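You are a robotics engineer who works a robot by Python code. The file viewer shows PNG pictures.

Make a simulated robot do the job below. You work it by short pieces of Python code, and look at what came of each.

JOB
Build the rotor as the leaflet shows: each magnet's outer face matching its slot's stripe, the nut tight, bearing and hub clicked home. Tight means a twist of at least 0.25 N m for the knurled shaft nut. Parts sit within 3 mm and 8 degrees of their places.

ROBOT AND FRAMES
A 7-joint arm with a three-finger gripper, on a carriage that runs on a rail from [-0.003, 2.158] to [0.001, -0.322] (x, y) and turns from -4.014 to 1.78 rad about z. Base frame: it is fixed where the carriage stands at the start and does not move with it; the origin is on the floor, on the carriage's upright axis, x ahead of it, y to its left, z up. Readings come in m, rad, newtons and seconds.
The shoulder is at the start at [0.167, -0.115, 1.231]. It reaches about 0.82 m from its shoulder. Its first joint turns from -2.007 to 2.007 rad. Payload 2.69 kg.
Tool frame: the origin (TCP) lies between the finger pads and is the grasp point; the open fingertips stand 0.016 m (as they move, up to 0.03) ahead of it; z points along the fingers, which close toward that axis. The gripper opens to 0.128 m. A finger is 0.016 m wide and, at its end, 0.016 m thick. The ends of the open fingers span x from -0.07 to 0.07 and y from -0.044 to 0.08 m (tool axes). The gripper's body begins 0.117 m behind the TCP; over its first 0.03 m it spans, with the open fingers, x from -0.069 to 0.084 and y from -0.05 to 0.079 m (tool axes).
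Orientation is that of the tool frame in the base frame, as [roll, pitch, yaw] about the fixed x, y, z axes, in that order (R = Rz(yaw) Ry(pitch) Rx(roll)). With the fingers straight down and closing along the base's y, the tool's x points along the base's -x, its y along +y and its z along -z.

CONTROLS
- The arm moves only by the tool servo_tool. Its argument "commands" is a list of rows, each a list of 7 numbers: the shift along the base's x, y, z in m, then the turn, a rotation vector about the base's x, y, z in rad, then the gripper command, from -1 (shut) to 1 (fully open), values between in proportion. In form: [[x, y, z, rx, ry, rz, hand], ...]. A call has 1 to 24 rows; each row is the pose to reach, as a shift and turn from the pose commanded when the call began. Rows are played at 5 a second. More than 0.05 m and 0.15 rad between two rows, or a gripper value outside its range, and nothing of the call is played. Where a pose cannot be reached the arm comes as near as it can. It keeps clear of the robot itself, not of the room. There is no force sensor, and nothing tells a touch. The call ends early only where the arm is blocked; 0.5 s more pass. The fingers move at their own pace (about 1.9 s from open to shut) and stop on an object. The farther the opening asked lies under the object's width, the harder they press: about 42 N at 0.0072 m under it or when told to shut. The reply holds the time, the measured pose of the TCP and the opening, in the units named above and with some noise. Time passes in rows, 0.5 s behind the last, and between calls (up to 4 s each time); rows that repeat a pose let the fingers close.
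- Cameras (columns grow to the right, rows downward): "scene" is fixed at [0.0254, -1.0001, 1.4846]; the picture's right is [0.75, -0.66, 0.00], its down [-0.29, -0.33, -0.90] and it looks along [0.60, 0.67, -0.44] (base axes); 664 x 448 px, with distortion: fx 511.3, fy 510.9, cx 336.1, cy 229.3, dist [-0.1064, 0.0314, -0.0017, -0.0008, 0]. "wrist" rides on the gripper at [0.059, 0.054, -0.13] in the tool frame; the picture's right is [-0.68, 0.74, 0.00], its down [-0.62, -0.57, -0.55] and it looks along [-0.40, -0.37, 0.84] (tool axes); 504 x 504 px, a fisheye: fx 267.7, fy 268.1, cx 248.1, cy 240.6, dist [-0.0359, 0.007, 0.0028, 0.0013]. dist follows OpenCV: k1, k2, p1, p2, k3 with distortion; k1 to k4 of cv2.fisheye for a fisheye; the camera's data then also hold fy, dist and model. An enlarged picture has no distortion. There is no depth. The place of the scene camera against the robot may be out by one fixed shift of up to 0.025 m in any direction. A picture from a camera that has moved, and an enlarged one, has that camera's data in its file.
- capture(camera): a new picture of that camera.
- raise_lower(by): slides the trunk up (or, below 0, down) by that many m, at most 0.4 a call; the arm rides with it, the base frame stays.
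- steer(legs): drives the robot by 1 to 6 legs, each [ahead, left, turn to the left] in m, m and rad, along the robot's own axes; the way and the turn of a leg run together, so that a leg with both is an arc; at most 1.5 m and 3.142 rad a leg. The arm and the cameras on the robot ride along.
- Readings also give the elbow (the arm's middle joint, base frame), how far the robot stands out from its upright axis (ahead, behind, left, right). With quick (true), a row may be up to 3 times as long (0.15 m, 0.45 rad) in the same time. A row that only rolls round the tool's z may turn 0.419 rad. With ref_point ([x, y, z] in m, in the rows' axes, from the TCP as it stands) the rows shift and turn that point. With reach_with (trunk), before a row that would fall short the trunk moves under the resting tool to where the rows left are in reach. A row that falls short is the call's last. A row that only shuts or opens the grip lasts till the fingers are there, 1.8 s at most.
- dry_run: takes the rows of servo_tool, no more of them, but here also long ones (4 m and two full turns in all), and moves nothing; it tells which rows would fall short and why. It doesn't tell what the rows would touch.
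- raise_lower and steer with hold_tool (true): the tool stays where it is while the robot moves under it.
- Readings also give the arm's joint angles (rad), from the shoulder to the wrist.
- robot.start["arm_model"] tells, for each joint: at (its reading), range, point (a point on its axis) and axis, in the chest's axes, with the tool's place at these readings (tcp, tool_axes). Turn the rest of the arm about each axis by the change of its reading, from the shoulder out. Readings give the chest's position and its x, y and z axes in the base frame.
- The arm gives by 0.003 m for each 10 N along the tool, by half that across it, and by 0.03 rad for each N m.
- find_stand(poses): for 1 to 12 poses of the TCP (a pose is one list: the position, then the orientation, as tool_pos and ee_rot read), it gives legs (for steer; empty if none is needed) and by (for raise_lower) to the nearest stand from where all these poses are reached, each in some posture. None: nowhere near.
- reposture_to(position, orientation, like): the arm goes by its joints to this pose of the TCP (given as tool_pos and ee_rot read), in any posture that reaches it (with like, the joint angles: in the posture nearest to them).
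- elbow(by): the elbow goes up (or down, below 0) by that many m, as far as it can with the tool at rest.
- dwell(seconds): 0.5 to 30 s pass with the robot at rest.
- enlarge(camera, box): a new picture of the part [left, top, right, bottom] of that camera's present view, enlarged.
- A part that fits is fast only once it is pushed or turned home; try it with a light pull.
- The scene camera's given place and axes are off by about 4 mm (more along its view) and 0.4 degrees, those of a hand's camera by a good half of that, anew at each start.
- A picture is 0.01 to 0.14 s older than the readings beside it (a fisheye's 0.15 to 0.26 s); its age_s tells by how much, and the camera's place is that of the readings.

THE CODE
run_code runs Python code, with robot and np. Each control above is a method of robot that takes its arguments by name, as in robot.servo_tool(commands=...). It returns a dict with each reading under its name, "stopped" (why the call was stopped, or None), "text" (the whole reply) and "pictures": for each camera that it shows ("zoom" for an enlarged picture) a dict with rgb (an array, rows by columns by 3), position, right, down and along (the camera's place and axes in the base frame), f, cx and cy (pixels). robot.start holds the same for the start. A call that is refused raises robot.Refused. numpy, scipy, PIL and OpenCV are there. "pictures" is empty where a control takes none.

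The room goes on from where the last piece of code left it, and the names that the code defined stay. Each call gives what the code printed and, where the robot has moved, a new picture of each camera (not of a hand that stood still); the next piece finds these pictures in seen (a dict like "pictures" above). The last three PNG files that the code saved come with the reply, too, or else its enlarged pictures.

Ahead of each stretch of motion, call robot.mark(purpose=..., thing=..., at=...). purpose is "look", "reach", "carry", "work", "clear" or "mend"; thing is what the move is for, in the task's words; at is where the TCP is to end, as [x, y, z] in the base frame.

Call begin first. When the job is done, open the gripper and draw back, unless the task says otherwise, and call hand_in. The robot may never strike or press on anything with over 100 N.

Request:
begin()

```text
The code runs in /workdir/runs/start0.
time: 0.0
tool_pos: [0.3101, -0.3841, 1.244]
ee_rot: [3.142, 0.0, -3.141]
opening: 0.128
joint angles: [0.82, 0.258, 0.115, 1.641, -0.499, 1.658, -1.578]
elbow: [0.2006, -0.1743, 1.5333]
trunk travel left (down, up): [-0.868, 0.122]
robot x, y, heading: [-0.0008, -0.0009, -0.002]
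stands out: [0.391, 0.219, 2.368, 0.532]
chest position: [-0.0003, -0.0005, 1.2514]
chest axes: [[1.0, 0.0, 0.0], [0.0, 1.0, 0.0], [0.0, 0.0, 1.0]]
at 0 s; pictures: scene, wrist
```

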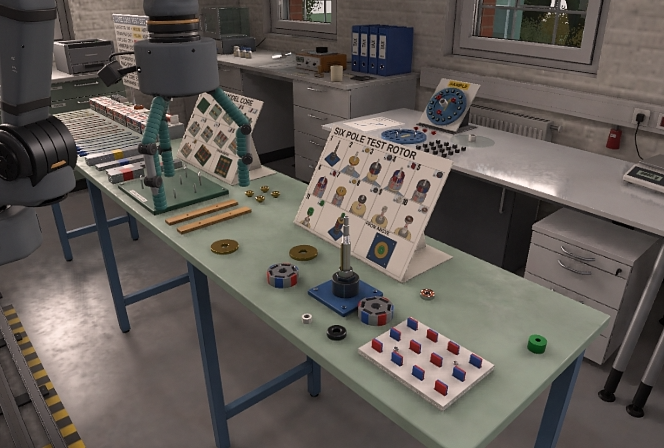

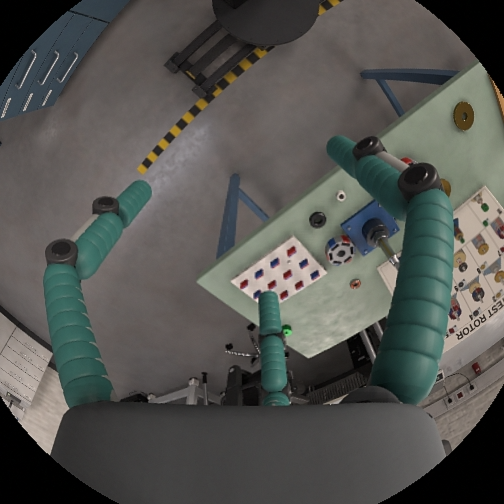

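```python
from PIL import Image
import json
print({k:v for k,v in robot.start.items() if k not in('pictures',)})
for k,v in robot.start['pictures'].items(): print(k,{a:b for a,b in v.items() if a!='rgb'})
def Z(cam,box,name):
    r=robot.enlarge(camera=cam,box=box)
    p=r['pictures']['zoom']
    Image.fromarray(p['rgb']).save(name+'.png')
    print(name,p['rgb'].shape,{a:b for a,b in p.items() if a!='rgb'})
    return p
z1=Z('scene',[285,115,465,285],'z1')
z2=Z('scene',[200,215,410,355],'z2')
z3=Z('scene',[350,280,560,420],'z3')
```

```text
{'stopped': None, 'text': 'time: 0.0\ntool_pos: [0.3101, -0.3841, 1.244]\nee_rot: [3.142, 0.0, -3.141]\nopening: 0.128\njoint angles: [0.82, 0.258, 0.115, 1.641, -0.499, 1.658, -1.578]\nelbow: [0.2006, -0.1743, 1.5333]\ntrunk travel left (down, up): [-0.868, 0.122]\nrobot x, y, heading: [-0.0008, -0.0009, -0.002]\nstands out: [0.391, 0.219, 2.368, 0.532]\nchest position: [-0.0003, -0.0005, 1.2514]\nchest axes: [[1.0, 0.0, 0.0], [0.0, 1.0, 0.0], [0.0, 0.0, 1.0]]', 'time': 0.0, 'tool_pos': [0.3101, -0.3841, 1.244], 'ee_rot': [3.142, 0.0, -3.141], 'opening': 0.128, 'joint angles': [0.82, 0.258, 0.115, 1.641, -0.499, 1.658, -1.578], 'elbow': [0.2006, -0.1743, 1.5333], 'trunk travel left (down, up)': [-0.868, 0.122], 'robot x, y, heading': [-0.0008, -0.0009, -0.002], 'stands out': [0.391, 0.219, 2.368, 0.532], 'chest position': [-0.0003, -0.0005, 1.2514], 'chest axes': [[1.0, 0.0, 0.0], [0.0, 1.0, 0.0], [0.0, 0.0, 1.0]], 'arm_model': {'at': [0.8203, 0.25813, 0.11554, 1.64096, -0.49969, 1.65824, -1.57813], 'range': [[-1.95477, 1.95477], [-2.35619, 2.35619], [-0.31416, 2.70526], [0.03491, 2.56563], [-2.86234, 2.86234], [-2.86234, 2.86234], [-3.00197, 3.00197]], 'point': [[0.06, 0.0, -0.1], [0.1671, -0.1148, -0.02], [0.1671, -0.1148, 0.0],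 [0.1992, -0.1747, 0.2812], [0.2369, -0.245, 0.302], [0.3105, -0.3823, 0.2727], [0.3105, -0.3823, 0.2027]], 'axis': [[0.0, 0.0, -1.0], [0.0, 0.0, -1.0], [0.8813, 0.4726, 0.0], [0.8813, 0.4726, 0.0], [0.4645, -0.8661, -0.1847], [0.8659, -0.0065, -0.5001], [0.0, -0.0001, -1.0]], 'slides': [False, False, False, False, False, False, False], 'tcp': [0.3106, -0.3823, -0.0073], 'tool_axes': [[-1.0, 0.0, 0.0], [0.0, 1.0, -0.0001], [0.0, -0.0001, -1.0]]}}
scene {'position': array([ 0.0254, -1.0001,  1.4846]), 'right': array([ 0.7485, -0.6631,  0.    ]), 'down': array([-0.2907, -0.3281, -0.8988]), 'along': array([ 0.596 ,  0.6727, -0.4384]), 'f': 511.3, 'cx': 336.1, 'cy': 229.3, 'fy': 510.9, 'dist': array([-0.1064,  0.0314, -0.0017, -0.0008,  0.    ]), 'model': 'radial', 'age_s': 0.09}
wrist {'position': array([ 0.2519, -0.3292,  1.3745]), 'right': array([ 0.6762,  0.7367, -0.0026]), 'down': array([ 0.6172, -0.5645,  0.5481]), 'along': array([ 0.4022, -0.3722, -0.8364]), 'f': 267.7, 'cx': 248.1, 'cy': 240.6, 'fy': 268.1, 'dist': array([-0.0359,  0.007 ,  0.0028,  0.0013]), 'model': 'fisheye', 'age_s': 0.166}
z1 (447, 664, 3) {'position': array([ 0.0254, -1.0001,  1.4846]), 'right': array([ 0.7485, -0.6631,  0.    ]), 'down': array([-0.2907, -0.3281, -0.8988]), 'along': array([ 0.596 ,  0.6727, -0.4384]), 'f': 1329.0, 'cx': 229.1, 'cy': 300.5, 'age_s': 0.09}
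z2 (447, 664, 3) {'position': array([ 0.0254, -1.0001,  1.4846]), 'right': array([ 0.7485, -0.6631,  0.    ]), 'down': array([-0.2907, -0.3281, -0.8988]), 'along': array([ 0.596 ,  0.6727, -0.4384]), 'f': 1596.3, 'cx': 430.9, 'cy': 46.3, 'age_s': 0.09}
z3 (447, 664, 3) {'position': array([ 0.0254, -1.0001,  1.4846]), 'right': array([ 0.7485, -0.6631,  0.    ]), 'down': array([-0.2907, -0.3281, -0.8988]), 'along': array([ 0.596 ,  0.6727, -0.4384]), 'f': 1548.7, 'cx': -41.1, 'cy': -153.9, 'age_s': 0.09}
at 0 s; pictures: z1.png, z2.png, z3.png
```

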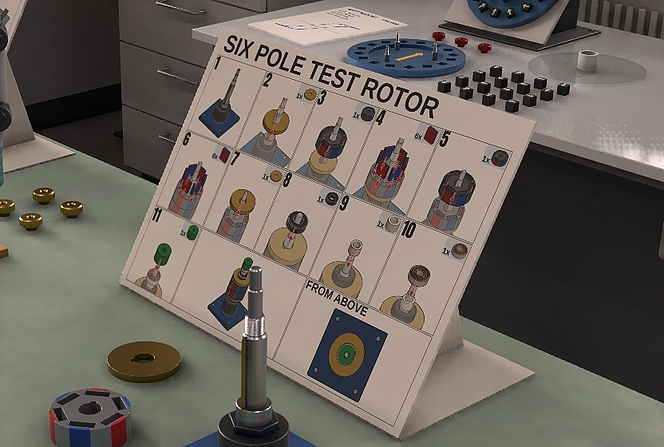

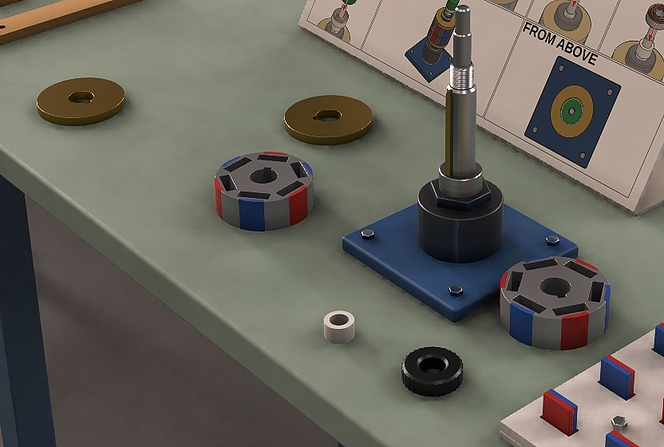

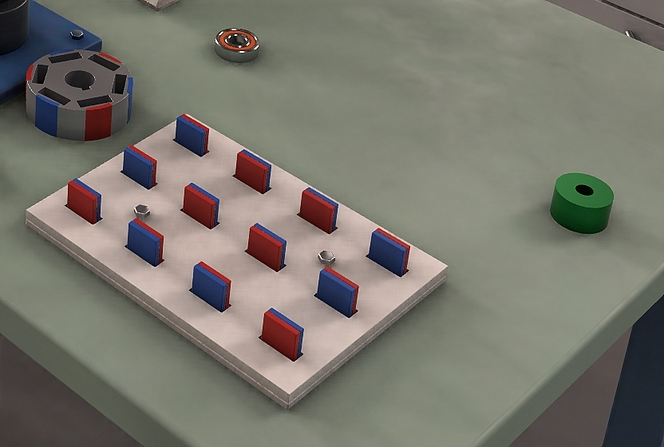

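```python
a=Z('scene',[305,128,395,188],'z1')
a=Z('scene',[365,142,455,215],'z2')
a=Z('scene',[292,170,382,240],'z3')
```

```text
z1 (447, 664, 3) {'position': array([ 0.0254, -1.0001,  1.4846]), 'right': array([ 0.7485, -0.6631,  0.    ]), 'down': array([-0.2907, -0.3281, -0.8988]), 'along': array([ 0.596 ,  0.6727, -0.4384]), 'f': 3756.1, 'cx': 229.2, 'cy': 749.3, 'age_s': 0.09}
z2 (447, 664, 3) {'position': array([ 0.0254, -1.0001,  1.4846]), 'right': array([ 0.7485, -0.6631,  0.    ]), 'down': array([-0.2907, -0.3281, -0.8988]), 'along': array([ 0.596 ,  0.6727, -0.4384]), 'f': 3100.9, 'cx': -119.5, 'cy': 533.7, 'age_s': 0.09}
z3 (447, 664, 3) {'position': array([ 0.0254, -1.0001,  1.4846]), 'right': array([ 0.7485, -0.6631,  0.    ]), 'down': array([-0.2907, -0.3281, -0.8988]), 'along': array([ 0.596 ,  0.6727, -0.4384]), 'f': 3255.4, 'cx': 326.1, 'cy': 378.3, 'age_s': 0.09}
at 0 s; pictures: z1.png, z2.png, z3.png
```

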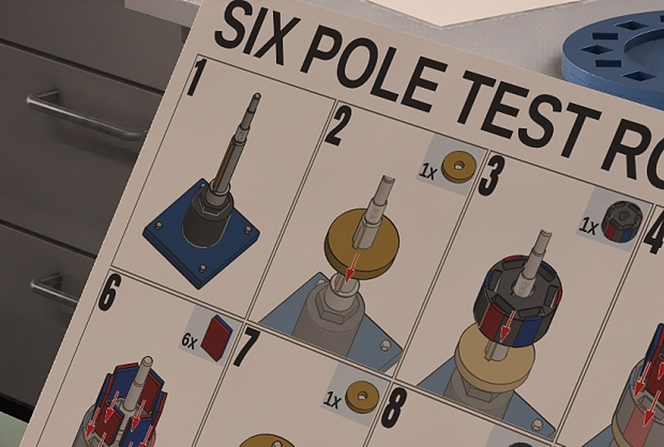

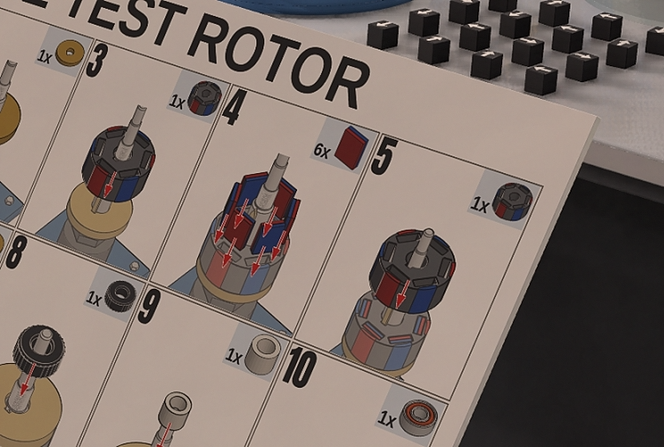

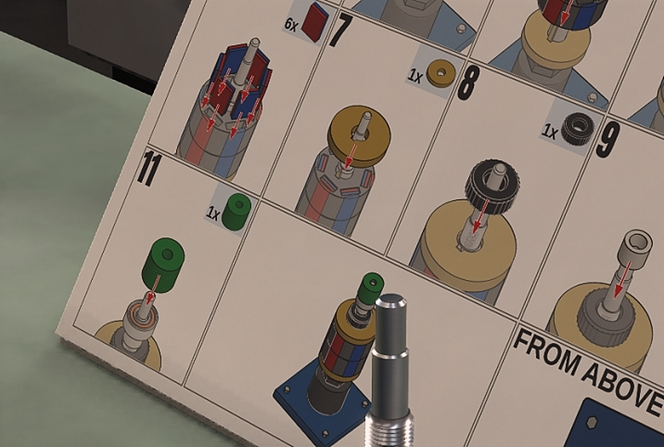

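```python
a=Z('scene',[350,185,440,255],'z1')
a=Z('scene',[295,205,405,280],'z2')
a=Z('scene',[290,215,410,315],'z3')
```

```text
z1 (447, 664, 3) {'position': array([ 0.0254, -1.0001,  1.4846]), 'right': array([ 0.7485, -0.6631,  0.    ]), 'down': array([-0.2907, -0.3281, -0.8988]), 'along': array([ 0.596 ,  0.6727, -0.4384]), 'f': 3247.3, 'cx': -44.0, 'cy': 282.5, 'age_s': 0.09}
z2 (447, 664, 3) {'position': array([ 0.0254, -1.0001,  1.4846]), 'right': array([ 0.7485, -0.6631,  0.    ]), 'down': array([-0.2907, -0.3281, -0.8988]), 'along': array([ 0.596 ,  0.6727, -0.4384]), 'f': 3032.6, 'cx': 249.0, 'cy': 144.6, 'age_s': 0.09}
z3 (447, 664, 3) {'position': array([ 0.0254, -1.0001,  1.4846]), 'right': array([ 0.7485, -0.6631,  0.    ]), 'down': array([-0.2907, -0.3281, -0.8988]), 'along': array([ 0.596 ,  0.6727, -0.4384]), 'f': 2269.2, 'cx': 269.4, 'cy': 63.5, 'age_s': 0.09}
at 0 s; pictures: z1.png, z2.png, z3.png
```

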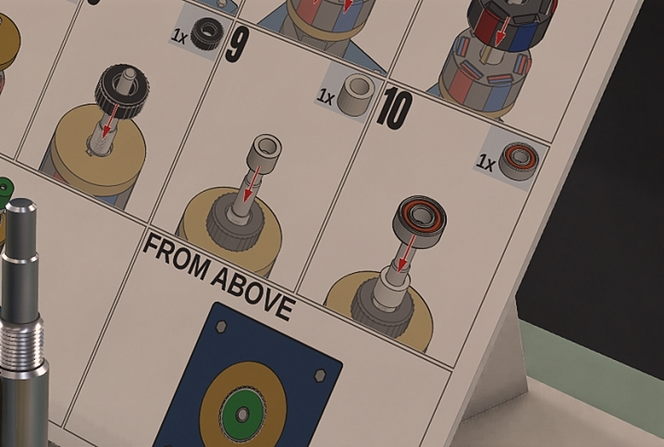

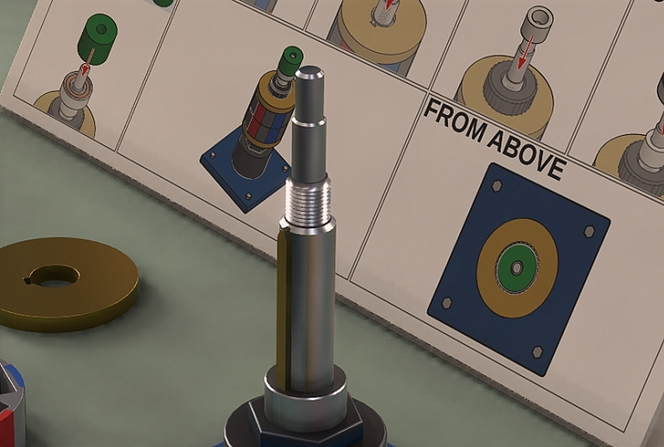

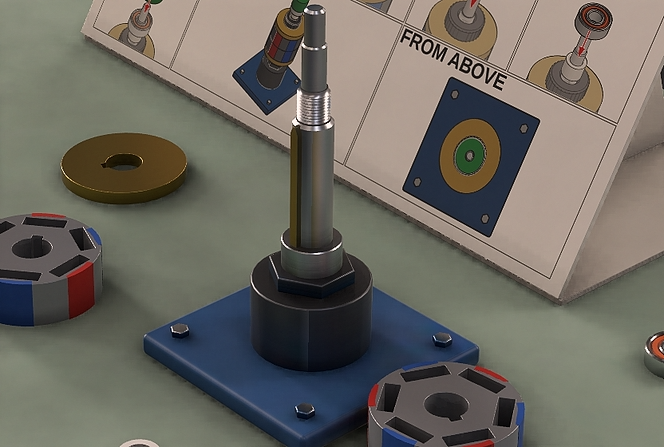

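```python
w1=Z('wrist',[300,170,420,290],'z1')
w2=Z('wrist',[220,220,340,340],'z2')
w3=Z('wrist',[380,80,500,200],'z3')
```

```text
z1 (504, 504, 3) {'position': array([ 0.2519, -0.3292,  1.3745]), 'right': array([ 0.6762,  0.7367, -0.0026]), 'down': array([ 0.6172, -0.5645,  0.5481]), 'along': array([ 0.4022, -0.3722, -0.8364]), 'f': 853.2, 'cx': -167.9, 'cy': 294.8, 'age_s': 0.166}
z2 (504, 504, 3) {'position': array([ 0.2519, -0.3292,  1.3745]), 'right': array([ 0.6762,  0.7367, -0.0026]), 'down': array([ 0.6172, -0.5645,  0.5481]), 'along': array([ 0.4022, -0.3722, -0.8364]), 'f': 1026.5, 'cx': 114.0, 'cy': 82.6, 'age_s': 0.166}
z3 (504, 504, 3) {'position': array([ 0.2519, -0.3292,  1.3745]), 'right': array([ 0.6762,  0.7367, -0.0026]), 'down': array([ 0.6172, -0.5645,  0.5481]), 'along': array([ 0.4022, -0.3722, -0.8364]), 'f': 255.0, 'cx': -43.1, 'cy': 546.7, 'age_s': 0.166}
at 0 s; pictures: z1.png, z2.png, z3.png
```

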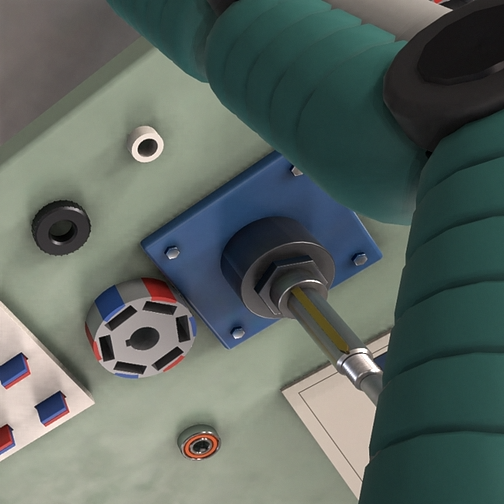

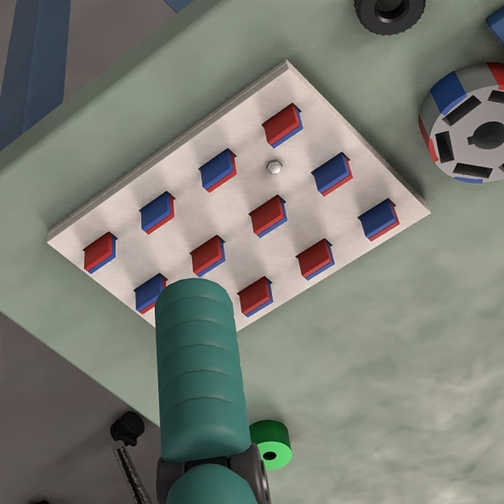

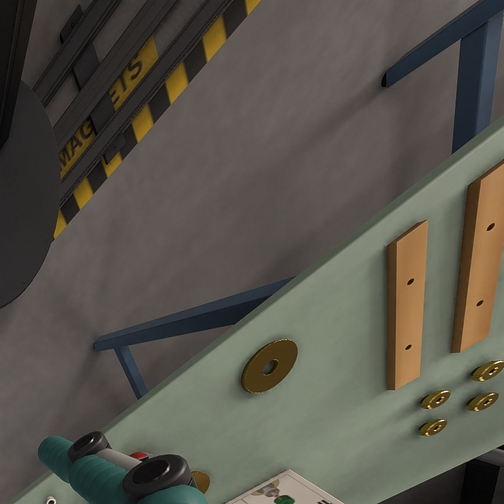

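```python
import cv2
from scipy.spatial.transform import Rotation as Rot
from scipy.optimize import least_squares
np.set_printoptions(precision=4,suppress=True,linewidth=150)
def camR(p):
    M=np.stack([p['right'],p['down'],p['along']],1)
    U,_,V=np.linalg.svd(M); return U@V
def ray(p,u,v):
    d=camR(p)@np.array([(u-p['cx'])/p['f'],(v-p['cy'])/p['f'],1.0]); return np.array(p['position']),d/np.linalg.norm(d)
def proj(p,X):
    X=np.atleast_2d(X); c=(X-p['position'])@camR(p)
    return np.stack([p['f']*c[:,0]/c[:,2]+p['cx'],p['f']*c[:,1]/c[:,2]+p['cy']],1)
def tri(rays):
    A=np.zeros((3,3));b=np.zeros(3)
    for o,d in rays:
        M=np.eye(3)-np.outer(d,d);A+=M;b+=M@o
    X=np.linalg.solve(A,b)
    return X,[np.linalg.norm((np.eye(3)-np.outer(d,d))@(X-o)) for o,d in rays]
def onz(p,u,v,z):
    o,d=ray(p,u,v); return o+d*(z-o[2])/d[2]
pts={'spacer':((z2,339,319),(w1,147,147)),'nut':((z2,433,363),(w1,62,231)),'boltA':((z2,368,232),(w1,297,171)),'boltB':((z2,456,289),(w1,171,253)),'boltC':((z2,552,239),(w1,237,333)),
'core2':((z2,556,287),(w1,145,339)),'bearing':((z3,237,41),(w1,200,445)),'hub':((z3,584,190),(w2,270,456)),'traybolt':((z3,142,209),(w2,274,167)),'trayc1':((z3,27,211),(w2,289,66)),'trayc2':((z3,289,397),(w2,48,242)),'trayc3':((z3,185,114),(w2,430,212)),'plate1':((z2,81,97),(w3,271,367))}
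for k,v in pts.items():
    print(k,*tri([ray(*a) for a in v]))
```

```text
spacer [ 0.5406 -0.3304  0.8795] [np.float64(0.0005599632962469875), np.float64(0.0005599632962468951)]
nut [ 0.5559 -0.4035  0.8783] [np.float64(0.00018608581625341182), np.float64(0.00018608581625328898)]
boltA [ 0.6148 -0.2698  0.8847] [np.float64(0.000620145148845009), np.float64(0.0006201451488446177)]
boltB [ 0.616  -0.3587  0.8825] [np.float64(0.00040794777905763484), np.float64(0.0004079477790573417)]
boltC [ 0.706  -0.3581  0.8824] [np.float64(0.0002405115888860654), np.float64(0.00024051158888635326)]
core2 [ 0.6596 -0.4077  0.8899] [np.float64(0.0007996491362530318), np.float64(0.000799649136252768)]
bearing [ 0.7933 -0.4331  0.8743] [np.float64(0.0001109389893085214), np.float64(0.00011093898930867105)]
hub [ 0.8119 -0.6869  0.8839] [np.float64(0.0009748723389248713), np.float64(0.0009748723389249828)]
traybolt [ 0.5996 -0.5185  0.8807] [np.float64(0.0004730085316010755), np.float64(0.0004730085316010436)]
trayc1 [ 0.5511 -0.4693  0.8753] [np.float64(0.0003573979031613869), np.float64(0.00035739790316150757)]
trayc2 [ 0.5526 -0.666   0.8743] [np.float64(0.0017369496620493225), np.float64(0.0017369496620494578)]
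trayc3 [ 0.6961 -0.4691  0.8776] [np.float64(0.0007873115022968809), np.float64(0.0007873115022967402)]
plate1 [0.5746 0.048  0.8789] [np.float64(0.0006978501450125565), np.float64(0.0006978501450125632)]
at 0 s; pictures: none, as the robot has not moved
```

```python
def Zs(cam,c,w=None,name='z',scale=1):
    if cam=='scene':
        w=w or 110;h=w*448/664
    else:
        w=w or 84;h=w
    W,H=(664,448) if cam=='scene' else (504,504)
    l=min(max(c[0]-w/2,0),W-w);t=min(max(c[1]-h/2,0),H-h)
    r=robot.enlarge(camera=cam,box=[int(round(l)),int(round(t)),int(round(l+w)),int(round(t+h))])
    p=r['pictures']['zoom']
    if name:
        im=Image.fromarray(p['rgb'])
        if scale!=1: im=im.resize((int(im.width*scale),int(im.height*scale)),Image.BICUBIC)
        im.save(name+'.png')
    return p
sA=Zs('scene',(283,272),80,'z1')
sB=Zs('scene',(376,310),80,'z2')
sM=Zs('scene',(400,345),90,'z3')
for p in (sA,sB,sM): print(p['f'],p['cx'],p['cy'])
```

```text
4196.0 769.9 -129.2
4162.5 4.2 -438.5
3687.0 -135.2 -621.0
at 0 s; pictures: z1.png, z2.png, z3.png
```

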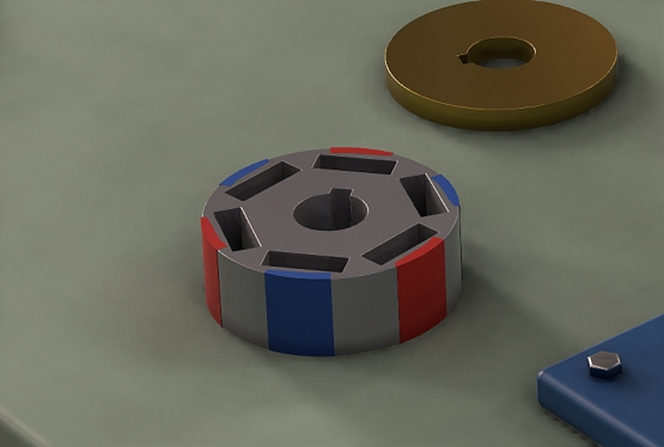

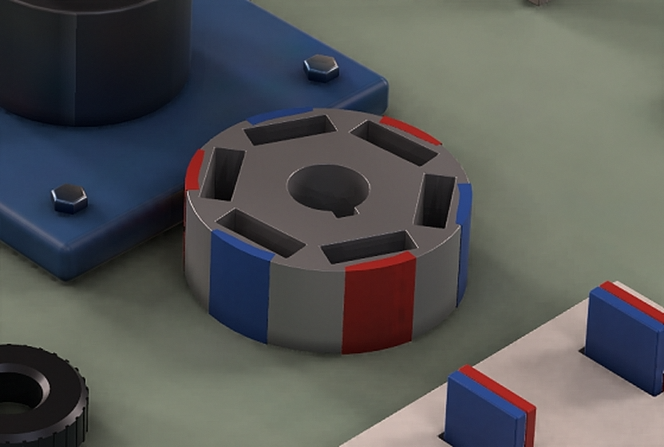

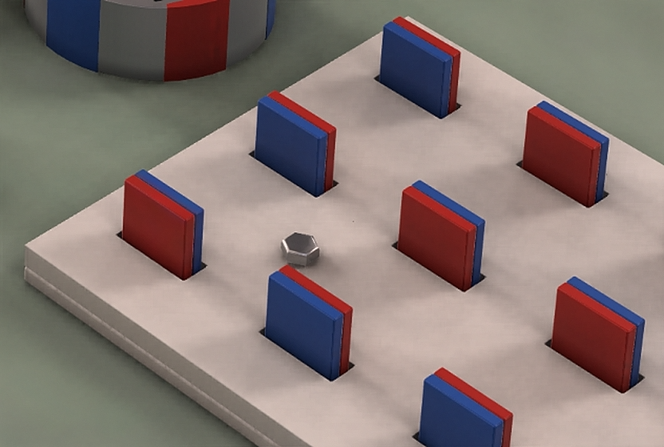

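```python
f1=Zs('scene',(195,135),200,'z1')
f2=Zs('wrist',(105,225),140,'z2')
f3=Zs('wrist',(342,250),50,'z3')
```

```text
at 0 s; pictures: z1.png, z2.png, z3.png
```

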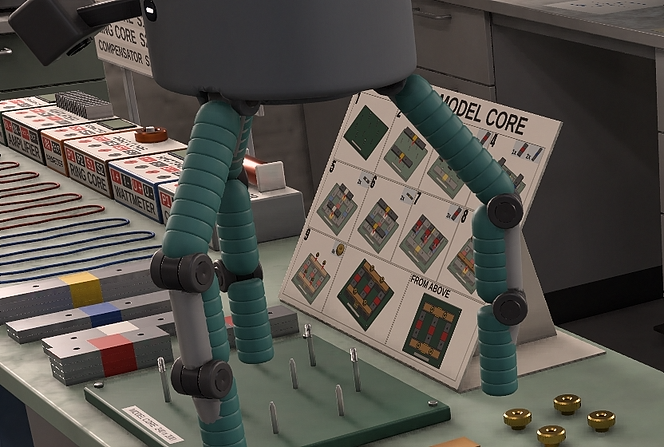

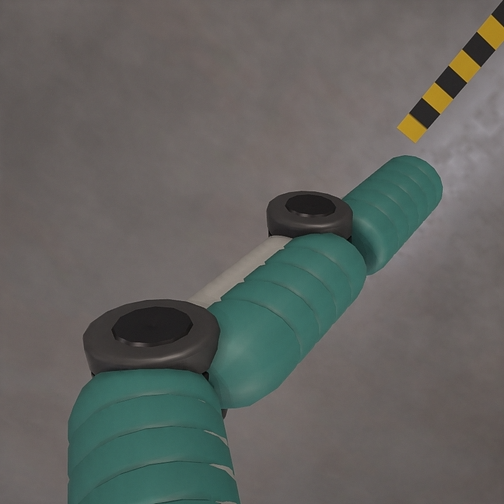

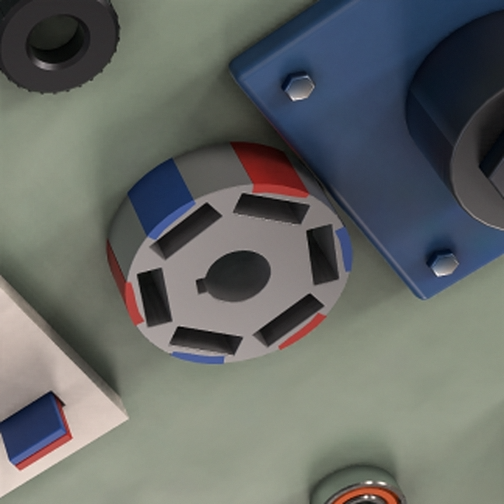

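```python
f1=Zs('scene',(240,150),110,'z1',1.5)
f4=Zs('scene',(160,175),110,'z2',1.5)
sh=Zs('scene',(345,250),130,'z3',1.5)
for p in (f1,f4,sh): print(p['f'],p['cx'],p['cy'])
zt=0.8905
def pr(p,L,z):
    P=np.array([onz(p,u,v,z) for u,v in L]);print(P);return P
P=pr(sB,[(328,187),(186,190),(470,186),(321,247),(407,231),(419,246),(332,263),(286,187),(370,187)],zt)
print('slot',np.linalg.norm(P[3]-P[4]),np.linalg.norm(P[4]-P[5]),'dia',np.linalg.norm(P[1]-P[2]),'bore',np.linalg.norm(P[7]-P[8]),'slot r',np.linalg.norm(P[3:7].mean(0)-P[0]))
def vert(p,u,v,xy):
    o,d=ray(p,u,v);t=((np.array(xy)-o[:2])@d[:2])/(d[:2]@d[:2]);return o+t*d
q=onz(sB,344,269,zt);print(q,vert(sB,342,354,q[:2]))
q=pr(sM,[(117,236),(188,280),(207,266)],0.876);print(np.linalg.norm(q[0]-q[1]),np.linalg.norm(q[1]-q[2]))
q=onz(sM,186,278,0.876);t=vert(sM,186,223,q[:2]);print(t)
q=pr(sM,[(125,183),(186,222),(203,209),(142,170)],t[2]);print(np.linalg.norm(q[0]-q[1]),np.linalg.norm(q[1]-q[2]))
```

```text
3029.1 907.2 698.0
2960.2 1368.9 543.7
2583.1 286.6 117.8
[[ 0.6579 -0.4077  0.8905]
 [ 0.6306 -0.3852  0.8905]
 [ 0.6847 -0.4308  0.8905]
 [ 0.6384 -0.4244  0.8905]
 [ 0.659  -0.4337  0.8905]
 [ 0.6566 -0.4399  0.8905]
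 [ 0.6357 -0.4308  0.8905]
 [ 0.6501 -0.4007  0.8905]
 [ 0.6658 -0.4146  0.8905]]
slot 0.022526220559813227 0.006700889938109136 dia 0.0708014992851928 bore 0.0209069860325717 slot r 0.0267048892780489
[ 0.6361 -0.4345  0.8905] [ 0.6364 -0.4348  0.8654]
[[ 0.5704 -0.4819  0.876 ]
 [ 0.5716 -0.5058  0.876 ]
 [ 0.5791 -0.5053  0.876 ]]
0.023910856749445746 0.007480958578981427
[ 0.5714 -0.5045  0.8932]
[[ 0.5711 -0.4833  0.8932]
 [ 0.5716 -0.5042  0.8932]
 [ 0.5785 -0.5035  0.8932]
 [ 0.5781 -0.4825  0.8932]]
0.02090063781861406 0.006868771101958901
at 0 s; pictures: z1.png, z2.png, z3.png
```

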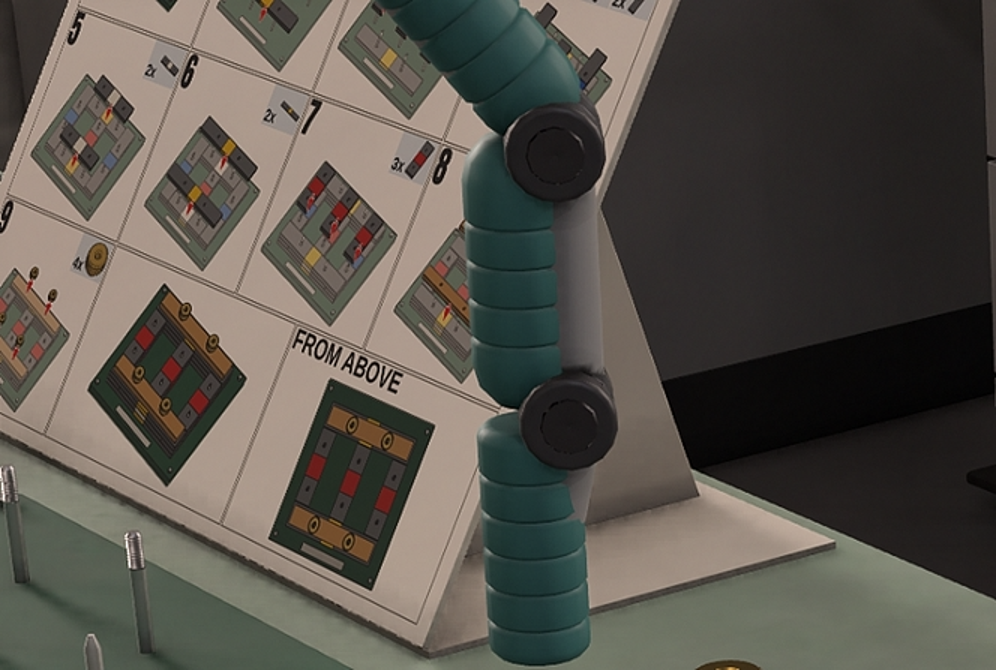

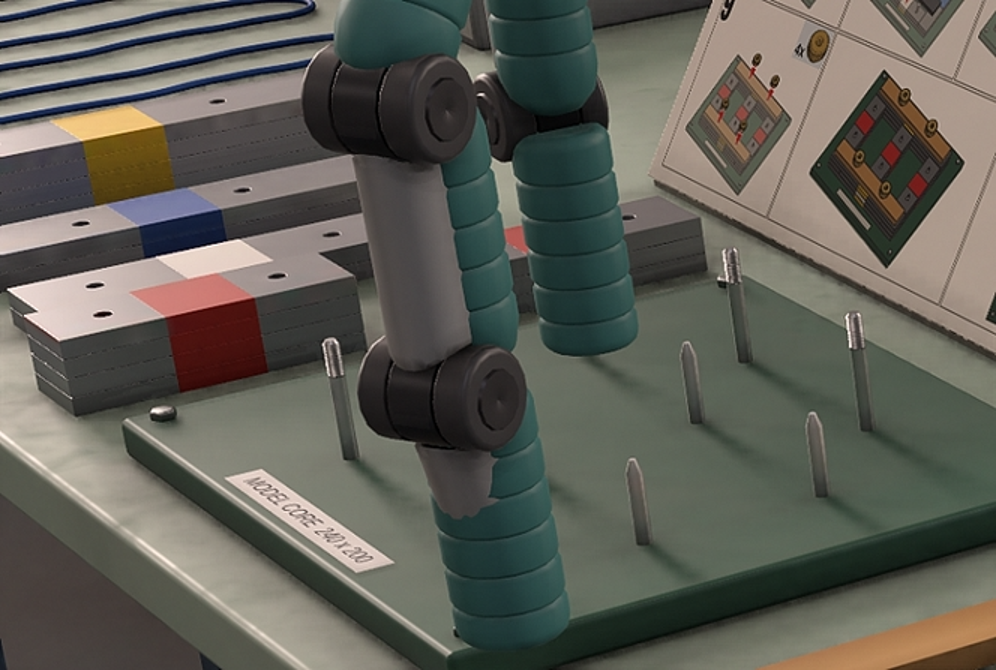

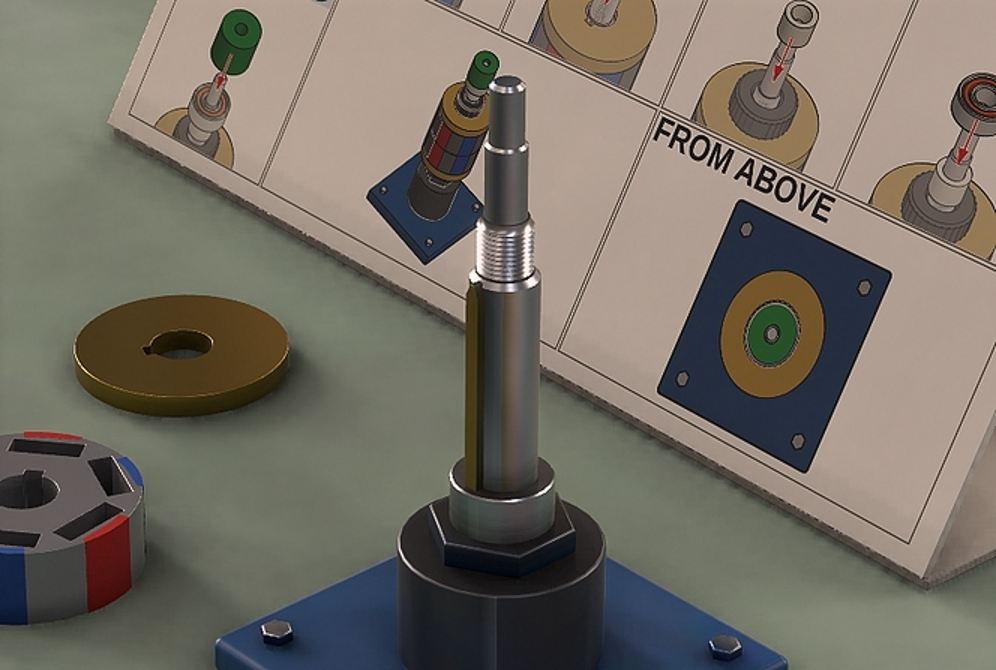

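```python
S0=np.array([0.660,-0.314])
for n,(u,v,w) in {'top':(507,82,37),'step1':(507,150,44),'thread top':(507,227,58),'20top':(507,277,66),'shoulder':(502,478,105),'hex':(502,520,146),'housing':(502,540,206)}.items():
    X=vert(sh,u/1.5,v/1.5,S0);dep=(X-sh['position'])@sh['along'];print(n,X,'dia',w/1.5/sh['f']*dep)
sN=Zs('scene',(322,325),80,'z1',1.5)
sH=Zs('scene',(537,343),60,'z2',1)
sG=Zs('scene',(428,293),60,'z3',1)
```

```text
top [ 0.6603 -0.3143  1.0568] dia 0.009809950614576051
step1 [ 0.6604 -0.3144  1.0368] dia 0.01176537033203485
thread top [ 0.6606 -0.3145  1.0138] dia 0.015660115435880795
20top [ 0.6607 -0.3146  0.9985] dia 0.017933676298419285
shoulder [ 0.6601 -0.3141  0.9354] dia 0.029281851988359416
hex [ 0.6601 -0.3141  0.9218] dia 0.0409406169231758
housing [ 0.6602 -0.3142  0.9152] dia 0.05791786894400339
at 0 s; pictures: z1.png, z2.png, z3.png
```

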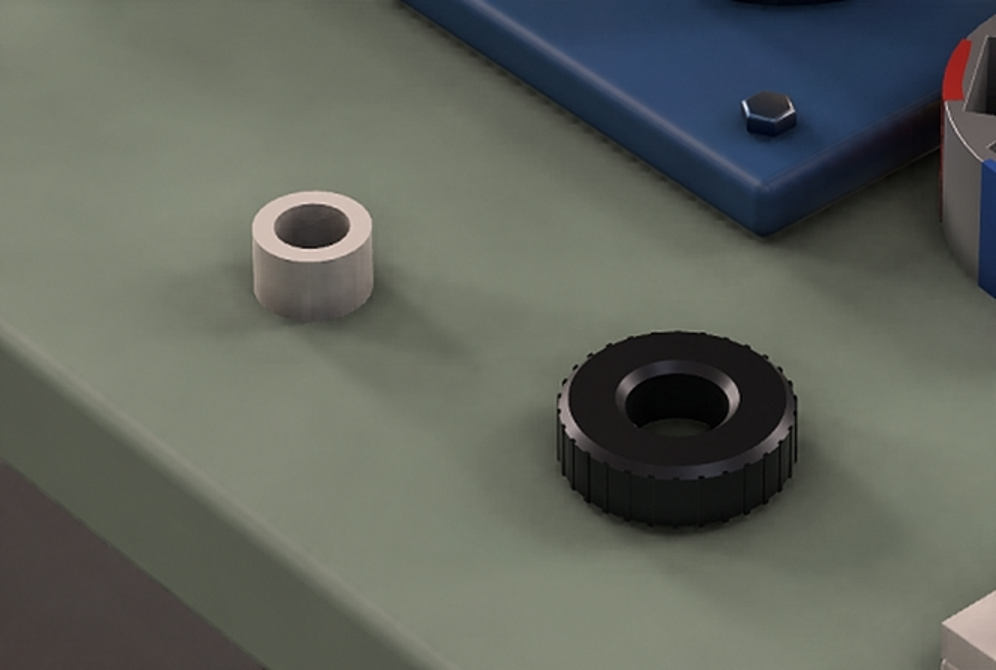

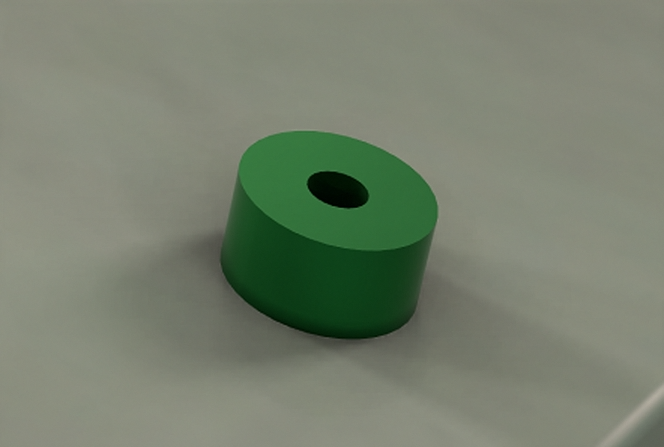

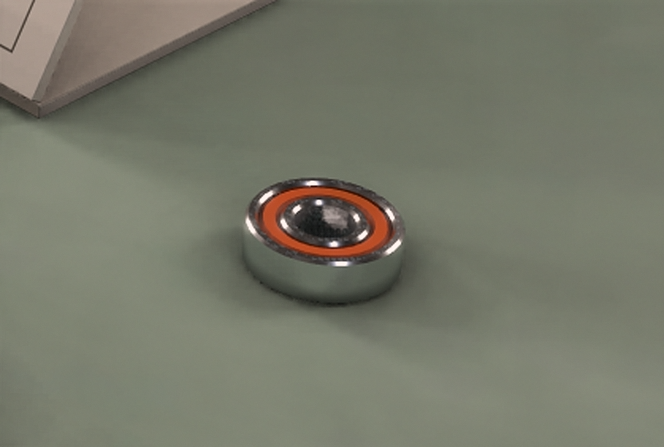

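```python
import time
for i in range(5):
    t0=time.time();r=robot.capture(camera='wrist');p=r['pictures']['wrist']
    print(time.time()-t0,{k:v for k,v in r.items() if k not in('pictures','text')},p['position'],p['along'],p['right'])
print(r['text'])
print(repr(p['position'][0]),repr(p['along'][0]))
print([m for m in dir(robot) if not m.startswith('_')])
```

```text
1.4574391841888428 {'stopped': None, 'taken': ''} [ 0.2519 -0.3292  1.3745] [ 0.4022 -0.3722 -0.8364] [ 0.6762  0.7367 -0.0026]
1.4480810165405273 {'stopped': None, 'taken': ''} [ 0.2519 -0.3292  1.3745] [ 0.4022 -0.3722 -0.8364] [ 0.6762  0.7367 -0.0026]
0.4548652172088623 {'stopped': None, 'taken': ''} [ 0.2519 -0.3292  1.3745] [ 0.4022 -0.3722 -0.8364] [ 0.6762  0.7367 -0.0026]
0.5034971237182617 {'stopped': None, 'taken': ''} [ 0.2519 -0.3292  1.3745] [ 0.4022 -0.3722 -0.8364] [ 0.6762  0.7367 -0.0026]
0.37249135971069336 {'stopped': None, 'taken': ''} [ 0.2519 -0.3292  1.3745] [ 0.4022 -0.3722 -0.8364] [ 0.6762  0.7367 -0.0026]
taken
np.float64(0.2519) np.float64(0.4022)
['Refused', 'start']
at 0 s; pictures: none, as the robot has not moved
```

```python
src=r'''
import numpy as np, cv2
from PIL import Image
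from scipy.optimize import least_squares
from scipy.ndimage import map_coordinates, gaussian_filter, gaussian_filter1d
from scipy.spatial.transform import Rotation as Rot
EZ=np.array([0,0,1.])
def Rz(a): return np.array([[np.cos(a),-np.sin(a),0],[np.sin(a),np.cos(a),0],[0,0,1]])
def RV(v): return Rot.from_rotvec(v).as_matrix()
class View:
    def __init__(s,p,o=None,R=None):
        s.rgb=np.asarray(p['rgb']);s.f=p['f'];s.cx=p['cx'];s.cy=p['cy']
        M=np.stack([p['right'],p['down'],p['along']],1);U,_,V=np.linalg.svd(M)
        s.R0=U@V;s.o0=np.array(p['position'],float)
        s.R=s.R0.copy() if R is None else R;s.o=s.o0.copy() if o is None else o
        s._g=None;s._m=None;s.occ=[];s.teal=True
    @property
    def g(s):
        if s._g is None: s._g=gaussian_filter(np.sqrt(s.rgb.astype(np.float32)/255+0.01)*255,(0.7,0.7,0))
        return s._g
    @property
    def mask(s):
        if s._m is None:
            h=cv2.cvtColor(cv2.GaussianBlur(s.rgb,(5,5),0),cv2.COLOR_RGB2HSV)
            m=((h[...,0]>76)&(h[...,0]<97)&(h[...,1]>85)&(h[...,2]>14)).astype(np.uint8)
            m=cv2.morphologyEx(m,cv2.MORPH_OPEN,np.ones((5,5),np.uint8))
            s._m=cv2.dilate(m,np.ones((9,9),np.uint8))>0
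        return s._m
    def proj(s,X,o=None,R=None):
        c=(np.atleast_2d(X)-(s.o if o is None else o))@(s.R if R is None else R)
        return np.stack([s.f*c[:,0]/c[:,2]+s.cx,s.f*c[:,1]/c[:,2]+s.cy],1)
    def ray(s,u,v):
        d=s.R@np.array([(u-s.cx)/s.f,(v-s.cy)/s.f,1.]);return s.o,d/np.linalg.norm(d)
    def onz(s,u,v,z):
        o,d=s.ray(u,v);return o+d*(z-o[2])/d[2]
    def vert(s,u,v,xy):
        o,d=s.ray(u,v);t=((np.array(xy[:2])-o[:2])@d[:2])/(d[:2]@d[:2]);return o+t*d
# primitives return (P,T,vis) in a local frame whose z is the axis; o = camera in that frame
def circ(r,z,n=60,o=None,side=None,c=(0,0),excl=None):
    a=np.arange(n)*2*np.pi/n;u=np.stack([np.cos(a),np.sin(a),0*a],1)
    P=u*r+[c[0],c[1],z];T=np.stack([-np.sin(a),np.cos(a),0*a],1);vis=np.ones(n,bool)
    if side:
        d=o-P;d[:,2]=0;d/=np.linalg.norm(d,axis=1,keepdims=True);k=(d*u).sum(1)
        vis=k>0.12 if side=='near' else k<-0.12
    if excl: vis&=np.abs((a+np.pi)%(2*np.pi)-np.pi)>excl
    return P,T,vis
def seg(a,b,n=10,m=0.12,vis=True):
    a=np.array(a,float);b=np.array(b,float);t=np.linspace(m,1-m,n)[:,None]
    return a+(b-a)*t,np.tile((b-a)/np.linalg.norm(b-a),(n,1)),np.full(n,vis)
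def sil(r,z0,z1,o,n=10,c=(0,0),sides=(1,-1),m=0.1):
    d=o[:2]-c;D=np.linalg.norm(d);a0=np.arctan2(d[1],d[0]);da=np.arccos(min(r/D,1));L=[]
    for s in sides:
        x=c[0]+r*np.cos(a0+s*da);y=c[1]+r*np.sin(a0+s*da);L.append(seg([x,y,z0],[x,y,z1],n,m))
    return cat(L)
def cat(L): return tuple(np.concatenate([l[i] for l in L]) for i in range(3))
def xf(m,R,t): return m[0]@R.T+t,m[1]@R.T,m[2]
def hidden(P,o,occ):
    h=np.zeros(len(P),bool)
    for (cx,cy,r,z0,z1) in occ:
        d=o-P;q=P[:,:2]-[cx,cy];A=(d[:,:2]**2).sum(1);B=(q*d[:,:2]).sum(1);C=(q**2).sum(1)-r*r
        D=B*B-A*C;ok=D>0;sq=np.sqrt(np.maximum(D,0));t0=(-B-sq)/A;t1=(-B+sq)/A
        u0=(z0-P[:,2])/d[:,2];u1=(z1-P[:,2])/d[:,2]
        lo=np.maximum(np.maximum(t0,np.minimum(u0,u1)),1e-3);hi=np.minimum(np.minimum(t1,np.maximum(u0,u1)),1)
        h|=ok&(hi>lo+1e-3)
    return h
def edges(v,uv,N,W,thr=2.0):
    s=np.arange(-W-3,W+3.01,0.5);Tn=np.stack([-N[:,1],N[:,0]],1);prof=0
    for k in(-1.5,0,1.5):
        Q=uv[:,None,:]+N[:,None,:]*s[None,:,None]+Tn[:,None,:]*k
        prof=prof+np.stack([map_coordinates(v.g[...,c],[Q[...,1],Q[...,0]],order=1,mode='nearest') for c in range(3)],-1)/3
    G=np.linalg.norm(gaussian_filter1d(prof,1.2,axis=1,order=1),axis=2)*2/np.sqrt(3)
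    pk=(G>=np.roll(G,1,1))&(G>=np.roll(G,-1,1))&(np.abs(s)<=W)[None]
    Sc=G*pk*np.exp(-0.5*(s/(0.8*W))**2)[None];i=np.clip(Sc.argmax(1),1,len(s)-2);r=np.arange(len(uv))
    a,b,c=G[r,i-1],G[r,i],G[r,i+1];off=s[i]+0.25*np.clip((a-c)/(a-2*b+c-1e-9),-2,2)
    return uv+N*off[:,None],(Sc.max(1)>0)&(b>thr)
def corr(v,m,W,o=None,R=None,thr=2.0):
    P,T,vis=m;uv=v.proj(P,o,R);t=v.proj(P+T*1e-4,o,R)-uv;t/=np.linalg.norm(t,axis=1,keepdims=True)+1e-12
    N=np.stack([t[:,1],-t[:,0]],1);H,Wd=v.rgb.shape[:2]
    ok=vis&(uv[:,0]>4)&(uv[:,0]<Wd-5)&(uv[:,1]>4)&(uv[:,1]<H-5)
    if v.occ: ok&=~hidden(P,v.o if o is None else o,v.occ)
    if v.teal:
        ii=np.clip(uv.round().astype(int),0,[Wd-1,H-1]);ok&=~v.mask[ii[:,1],ii[:,0]]
    E,g=edges(v,uv,N,W,thr);return E,N,ok&g,ok
def fit(model,q0,free,views,Ws=(12,8,5,3,3),prior=None,cam=None,thr=2.0,quiet=False,sc=0.7):
    """model(q,o,i)->(P,T,vis). q dict; cam(q,i,v)->(o,R); prior {name:(mean,sigma)}"""
    q=dict(q0);cam=cam or (lambda q,i,v:(v.o,v.R));prior=prior or {}
    for W in Ws:
        C=[]
        for i,v in enumerate(views):
            o,R=cam(q,i,v);C.append(corr(v,model(q,o,i),W,o,R,thr))
        def res(x):
            qq=dict(q);qq.update({k:q[k]+x[j]*1e-3 for j,k in enumerate(free)});r=[]
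            for i,v in enumerate(views):
                o,R=cam(qq,i,v);E,N,ok,_=C[i];r.append(((v.proj(model(qq,o,i)[0],o,R)-E)*N).sum(1)[ok])
            r=np.concatenate(r);s=max(sc,W/4)
            r=np.sign(r)*s*np.sqrt(np.log1p((r/s)**2))
            return np.concatenate([r,[(qq[k]-m)/sg*3 for k,(m,sg) in prior.items()],x*1e-4])
        sol=least_squares(res,np.zeros(len(free)),max_nfev=15,diff_step=None,x_scale='jac')
        q.update({k:q[k]+sol.x[j]*1e-3 for j,k in enumerate(free)})
    st=[]
    for i,v in enumerate(views):
        o,R=cam(q,i,v);E,N,ok,vs=C[i];uv=v.proj(model(q,o,i)[0],o,R);r=((uv-E)*N).sum(1);v.last=(uv,vs,ok,r)
        st.append('%d/%d med %.2f'%((ok&(np.abs(r)<1.5)).sum(),vs.sum(),np.median(np.abs(r[ok])) if ok.any() else -1))
    try: sd=np.sqrt(np.diag(np.linalg.inv(sol.jac.T@sol.jac)))*1.5
    except Exception: sd=np.zeros(len(free))
    if not quiet: print(' '.join('%s=%.2f(%.2f)'%(k,q[k]*1e3,sd[j]) for j,k in enumerate(free)),'|',' ; '.join(st))
    return q
def over(v,k=2,uv=None):
    im=cv2.resize(v.rgb,None,fx=k,fy=k,interpolation=cv2.INTER_CUBIC)
    if uv is None:
        uv,vs,ok,r=v.last;cols=[(0,255,0) if o and abs(e)<1.5 else (255,0,255) for o,e in zip(ok[vs],r[vs])];uv=uv[vs]
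    else: cols=[(255,255,0)]*len(uv)
    for p,c in zip(uv,cols):
        if abs(p).max()<3000: cv2.circle(im,tuple(int(round(((a+0.5)*k-0.5)*16)) for a in p),20,c,-1,cv2.LINE_AA,4)
    return im
def show(ims,name='o'):
    if not isinstance(ims,(list,tuple)): ims=[ims]
    H=max(i.shape[0] for i in ims)
    Image.fromarray(np.concatenate([np.pad(i,((0,H-i.shape[0]),(0,0),(0,0))) for i in ims],1)).save(name+'.png')
def frame(q,p=''):
    return RV([q.get(p+'tx',0),q.get(p+'ty',0),0])@Rz(q.get(p+'a',0)),np.array([q[p+'x'],q[p+'y'],q[p+'z']])
def keyed(q,ol,R,h,rb,kw,kd,bottom=True):
    L=[circ(R,0,72),circ(rb,0,40,excl=np.arcsin(kw/rb)+0.12),sil(R,-h,0,ol,6 if h>0.01 else 2)]
    b=circ(R,-h,72,ol,'near');L.append((b[0],b[1],b[2]&bottom));k0=np.sqrt(rb*rb-kw*kw)
    L+=[seg([k0,kw,0],[kd,kw,0],4,.2),seg([k0,-kw,0],[kd,-kw,0],4,.2),seg([kd,-kw,0],[kd,kw,0],5,.2)]
    return L
def slots(q,ks=range(6)):
    L=[];ri,ro,w=q['ri'],q['ro'],q['sw']
    for k in ks:
        m=cat([seg([ri,-w,0],[ri,w,0],10),seg([ro,-w,0],[ro,w,0],10),seg([ri,w,0],[ro,w,0],5,.2),seg([ri,-w,0],[ro,-w,0],5,.2)])
        L.append(xf(m,Rz(k*np.pi/3),np.zeros(3)))
    return L
def m_core(q,o,i=0,p=''):
    R,t=frame(q,p);ol=R.T@(o-t)
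    return xf(cat(keyed(q,ol,q['cR'],q['ch'],q['rb'],q['kw'],q['kd'])+slots(q)),R,t)
def m_plate(q,o,i=0,p=''):
    R,t=frame(q,p);ol=R.T@(o-t)
    return xf(cat(keyed(q,ol,q['pR'],q['ph'],q['prb'],q['pkw'],q['pkd'])),R,t)
def m_ring(q,o,i=0,p=''):
    R,t=frame(q,p);ol=R.T@(o-t)
    return xf(cat([circ(q[p+'R'],0,60),circ(q[p+'rb'],0,36),sil(q[p+'R'],-q[p+'h'],0,ol,6),circ(q[p+'R'],-q[p+'h'],60,ol,'near')]),R,t)
'''
open('vt.py','w').write(src);exec(src)
G=dict(cR=0.035,ch=0.025,rb=0.0103,kw=0.003,kd=0.013,ri=0.0232,ro=0.030,sw=0.0112,pR=0.035,ph=0.007,prb=0.0103,pkw=0.003,pkd=0.013)
vB=View(sB);vBw=View(f3);vA=View(sA)
k=vB.onz(346,214,0.8905)-vB.onz(328,187,0.8905)
q=dict(G,x=0.6577,y=-0.4078,z=0.8905,a=np.arctan2(k[1],k[0]))
q=fit(m_core,q,['x','y','a'],[vB],(12,8))
qB=fit(m_core,q,['x','y','a','cR','ch','rb','kw','kd','ri','ro','sw'],[vB],(8,5,3,3))
c=vBw.onz(238,276,0.8905)
q=fit(m_core,dict(qB,x=c[0],y=c[1]),['x','y','a'],[vBw],(12,8))
qBw=fit(m_core,q,['x','y','a','cR','ch','rb','kw','kd','ri','ro','sw'],[vBw],(8,5,3,3))
c=vA.onz(331,213,0.8905);k=vA.onz(342,190,0.8905)-c
q=fit(m_core,dict(qB,x=c[0],y=c[1],a=np.arctan2(k[1],k[0])),['x','y','a'],[vA],(12,8))
qA=fit(m_core,q,['x','y','a','cR','ch','rb','kw','kd','ri','ro','sw'],[vA],(8,5,3,3))
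show(over(vB),'z1');show(over(vBw),'z2')
```

```text
x=657.87(0.05) y=-407.67(0.05) a=-1990.90(2.36) | 240/344 med 1.04
x=657.93(0.05) y=-407.66(0.04) a=-1991.10(2.39) cR=35.50(0.07) ch=24.39(0.14) rb=10.08(0.08) kw=2.81(0.16) kd=12.93(0.28) ri=22.76(0.06) ro=30.43(0.06) sw=11.24(0.07) | 331/344 med 0.14
x=659.36(0.05) y=-407.87(0.04) a=-1987.39(2.48) | 317/344 med 0.42
x=659.33(0.05) y=-407.87(0.05) a=-1987.44(2.55) cR=35.21(0.07) ch=24.53(0.26) rb=10.14(0.10) kw=2.94(0.22) kd=12.90(0.21) ri=22.53(0.07) ro=30.28(0.07) sw=11.27(0.07) | 339/344 med 0.17
x=599.17(0.04) y=-168.80(0.05) a=678.72(2.69) | 332/344 med 0.15
x=599.17(0.05) y=-168.79(0.06) a=678.70(2.75) cR=35.55(0.08) ch=24.37(0.14) rb=10.11(0.10) kw=2.83(0.17) kd=12.88(0.37) ri=22.81(0.08) ro=30.46(0.08) sw=11.24(0.08) | 341/344 med 0.15
at 0 s; pictures: z1.png, z2.png
```

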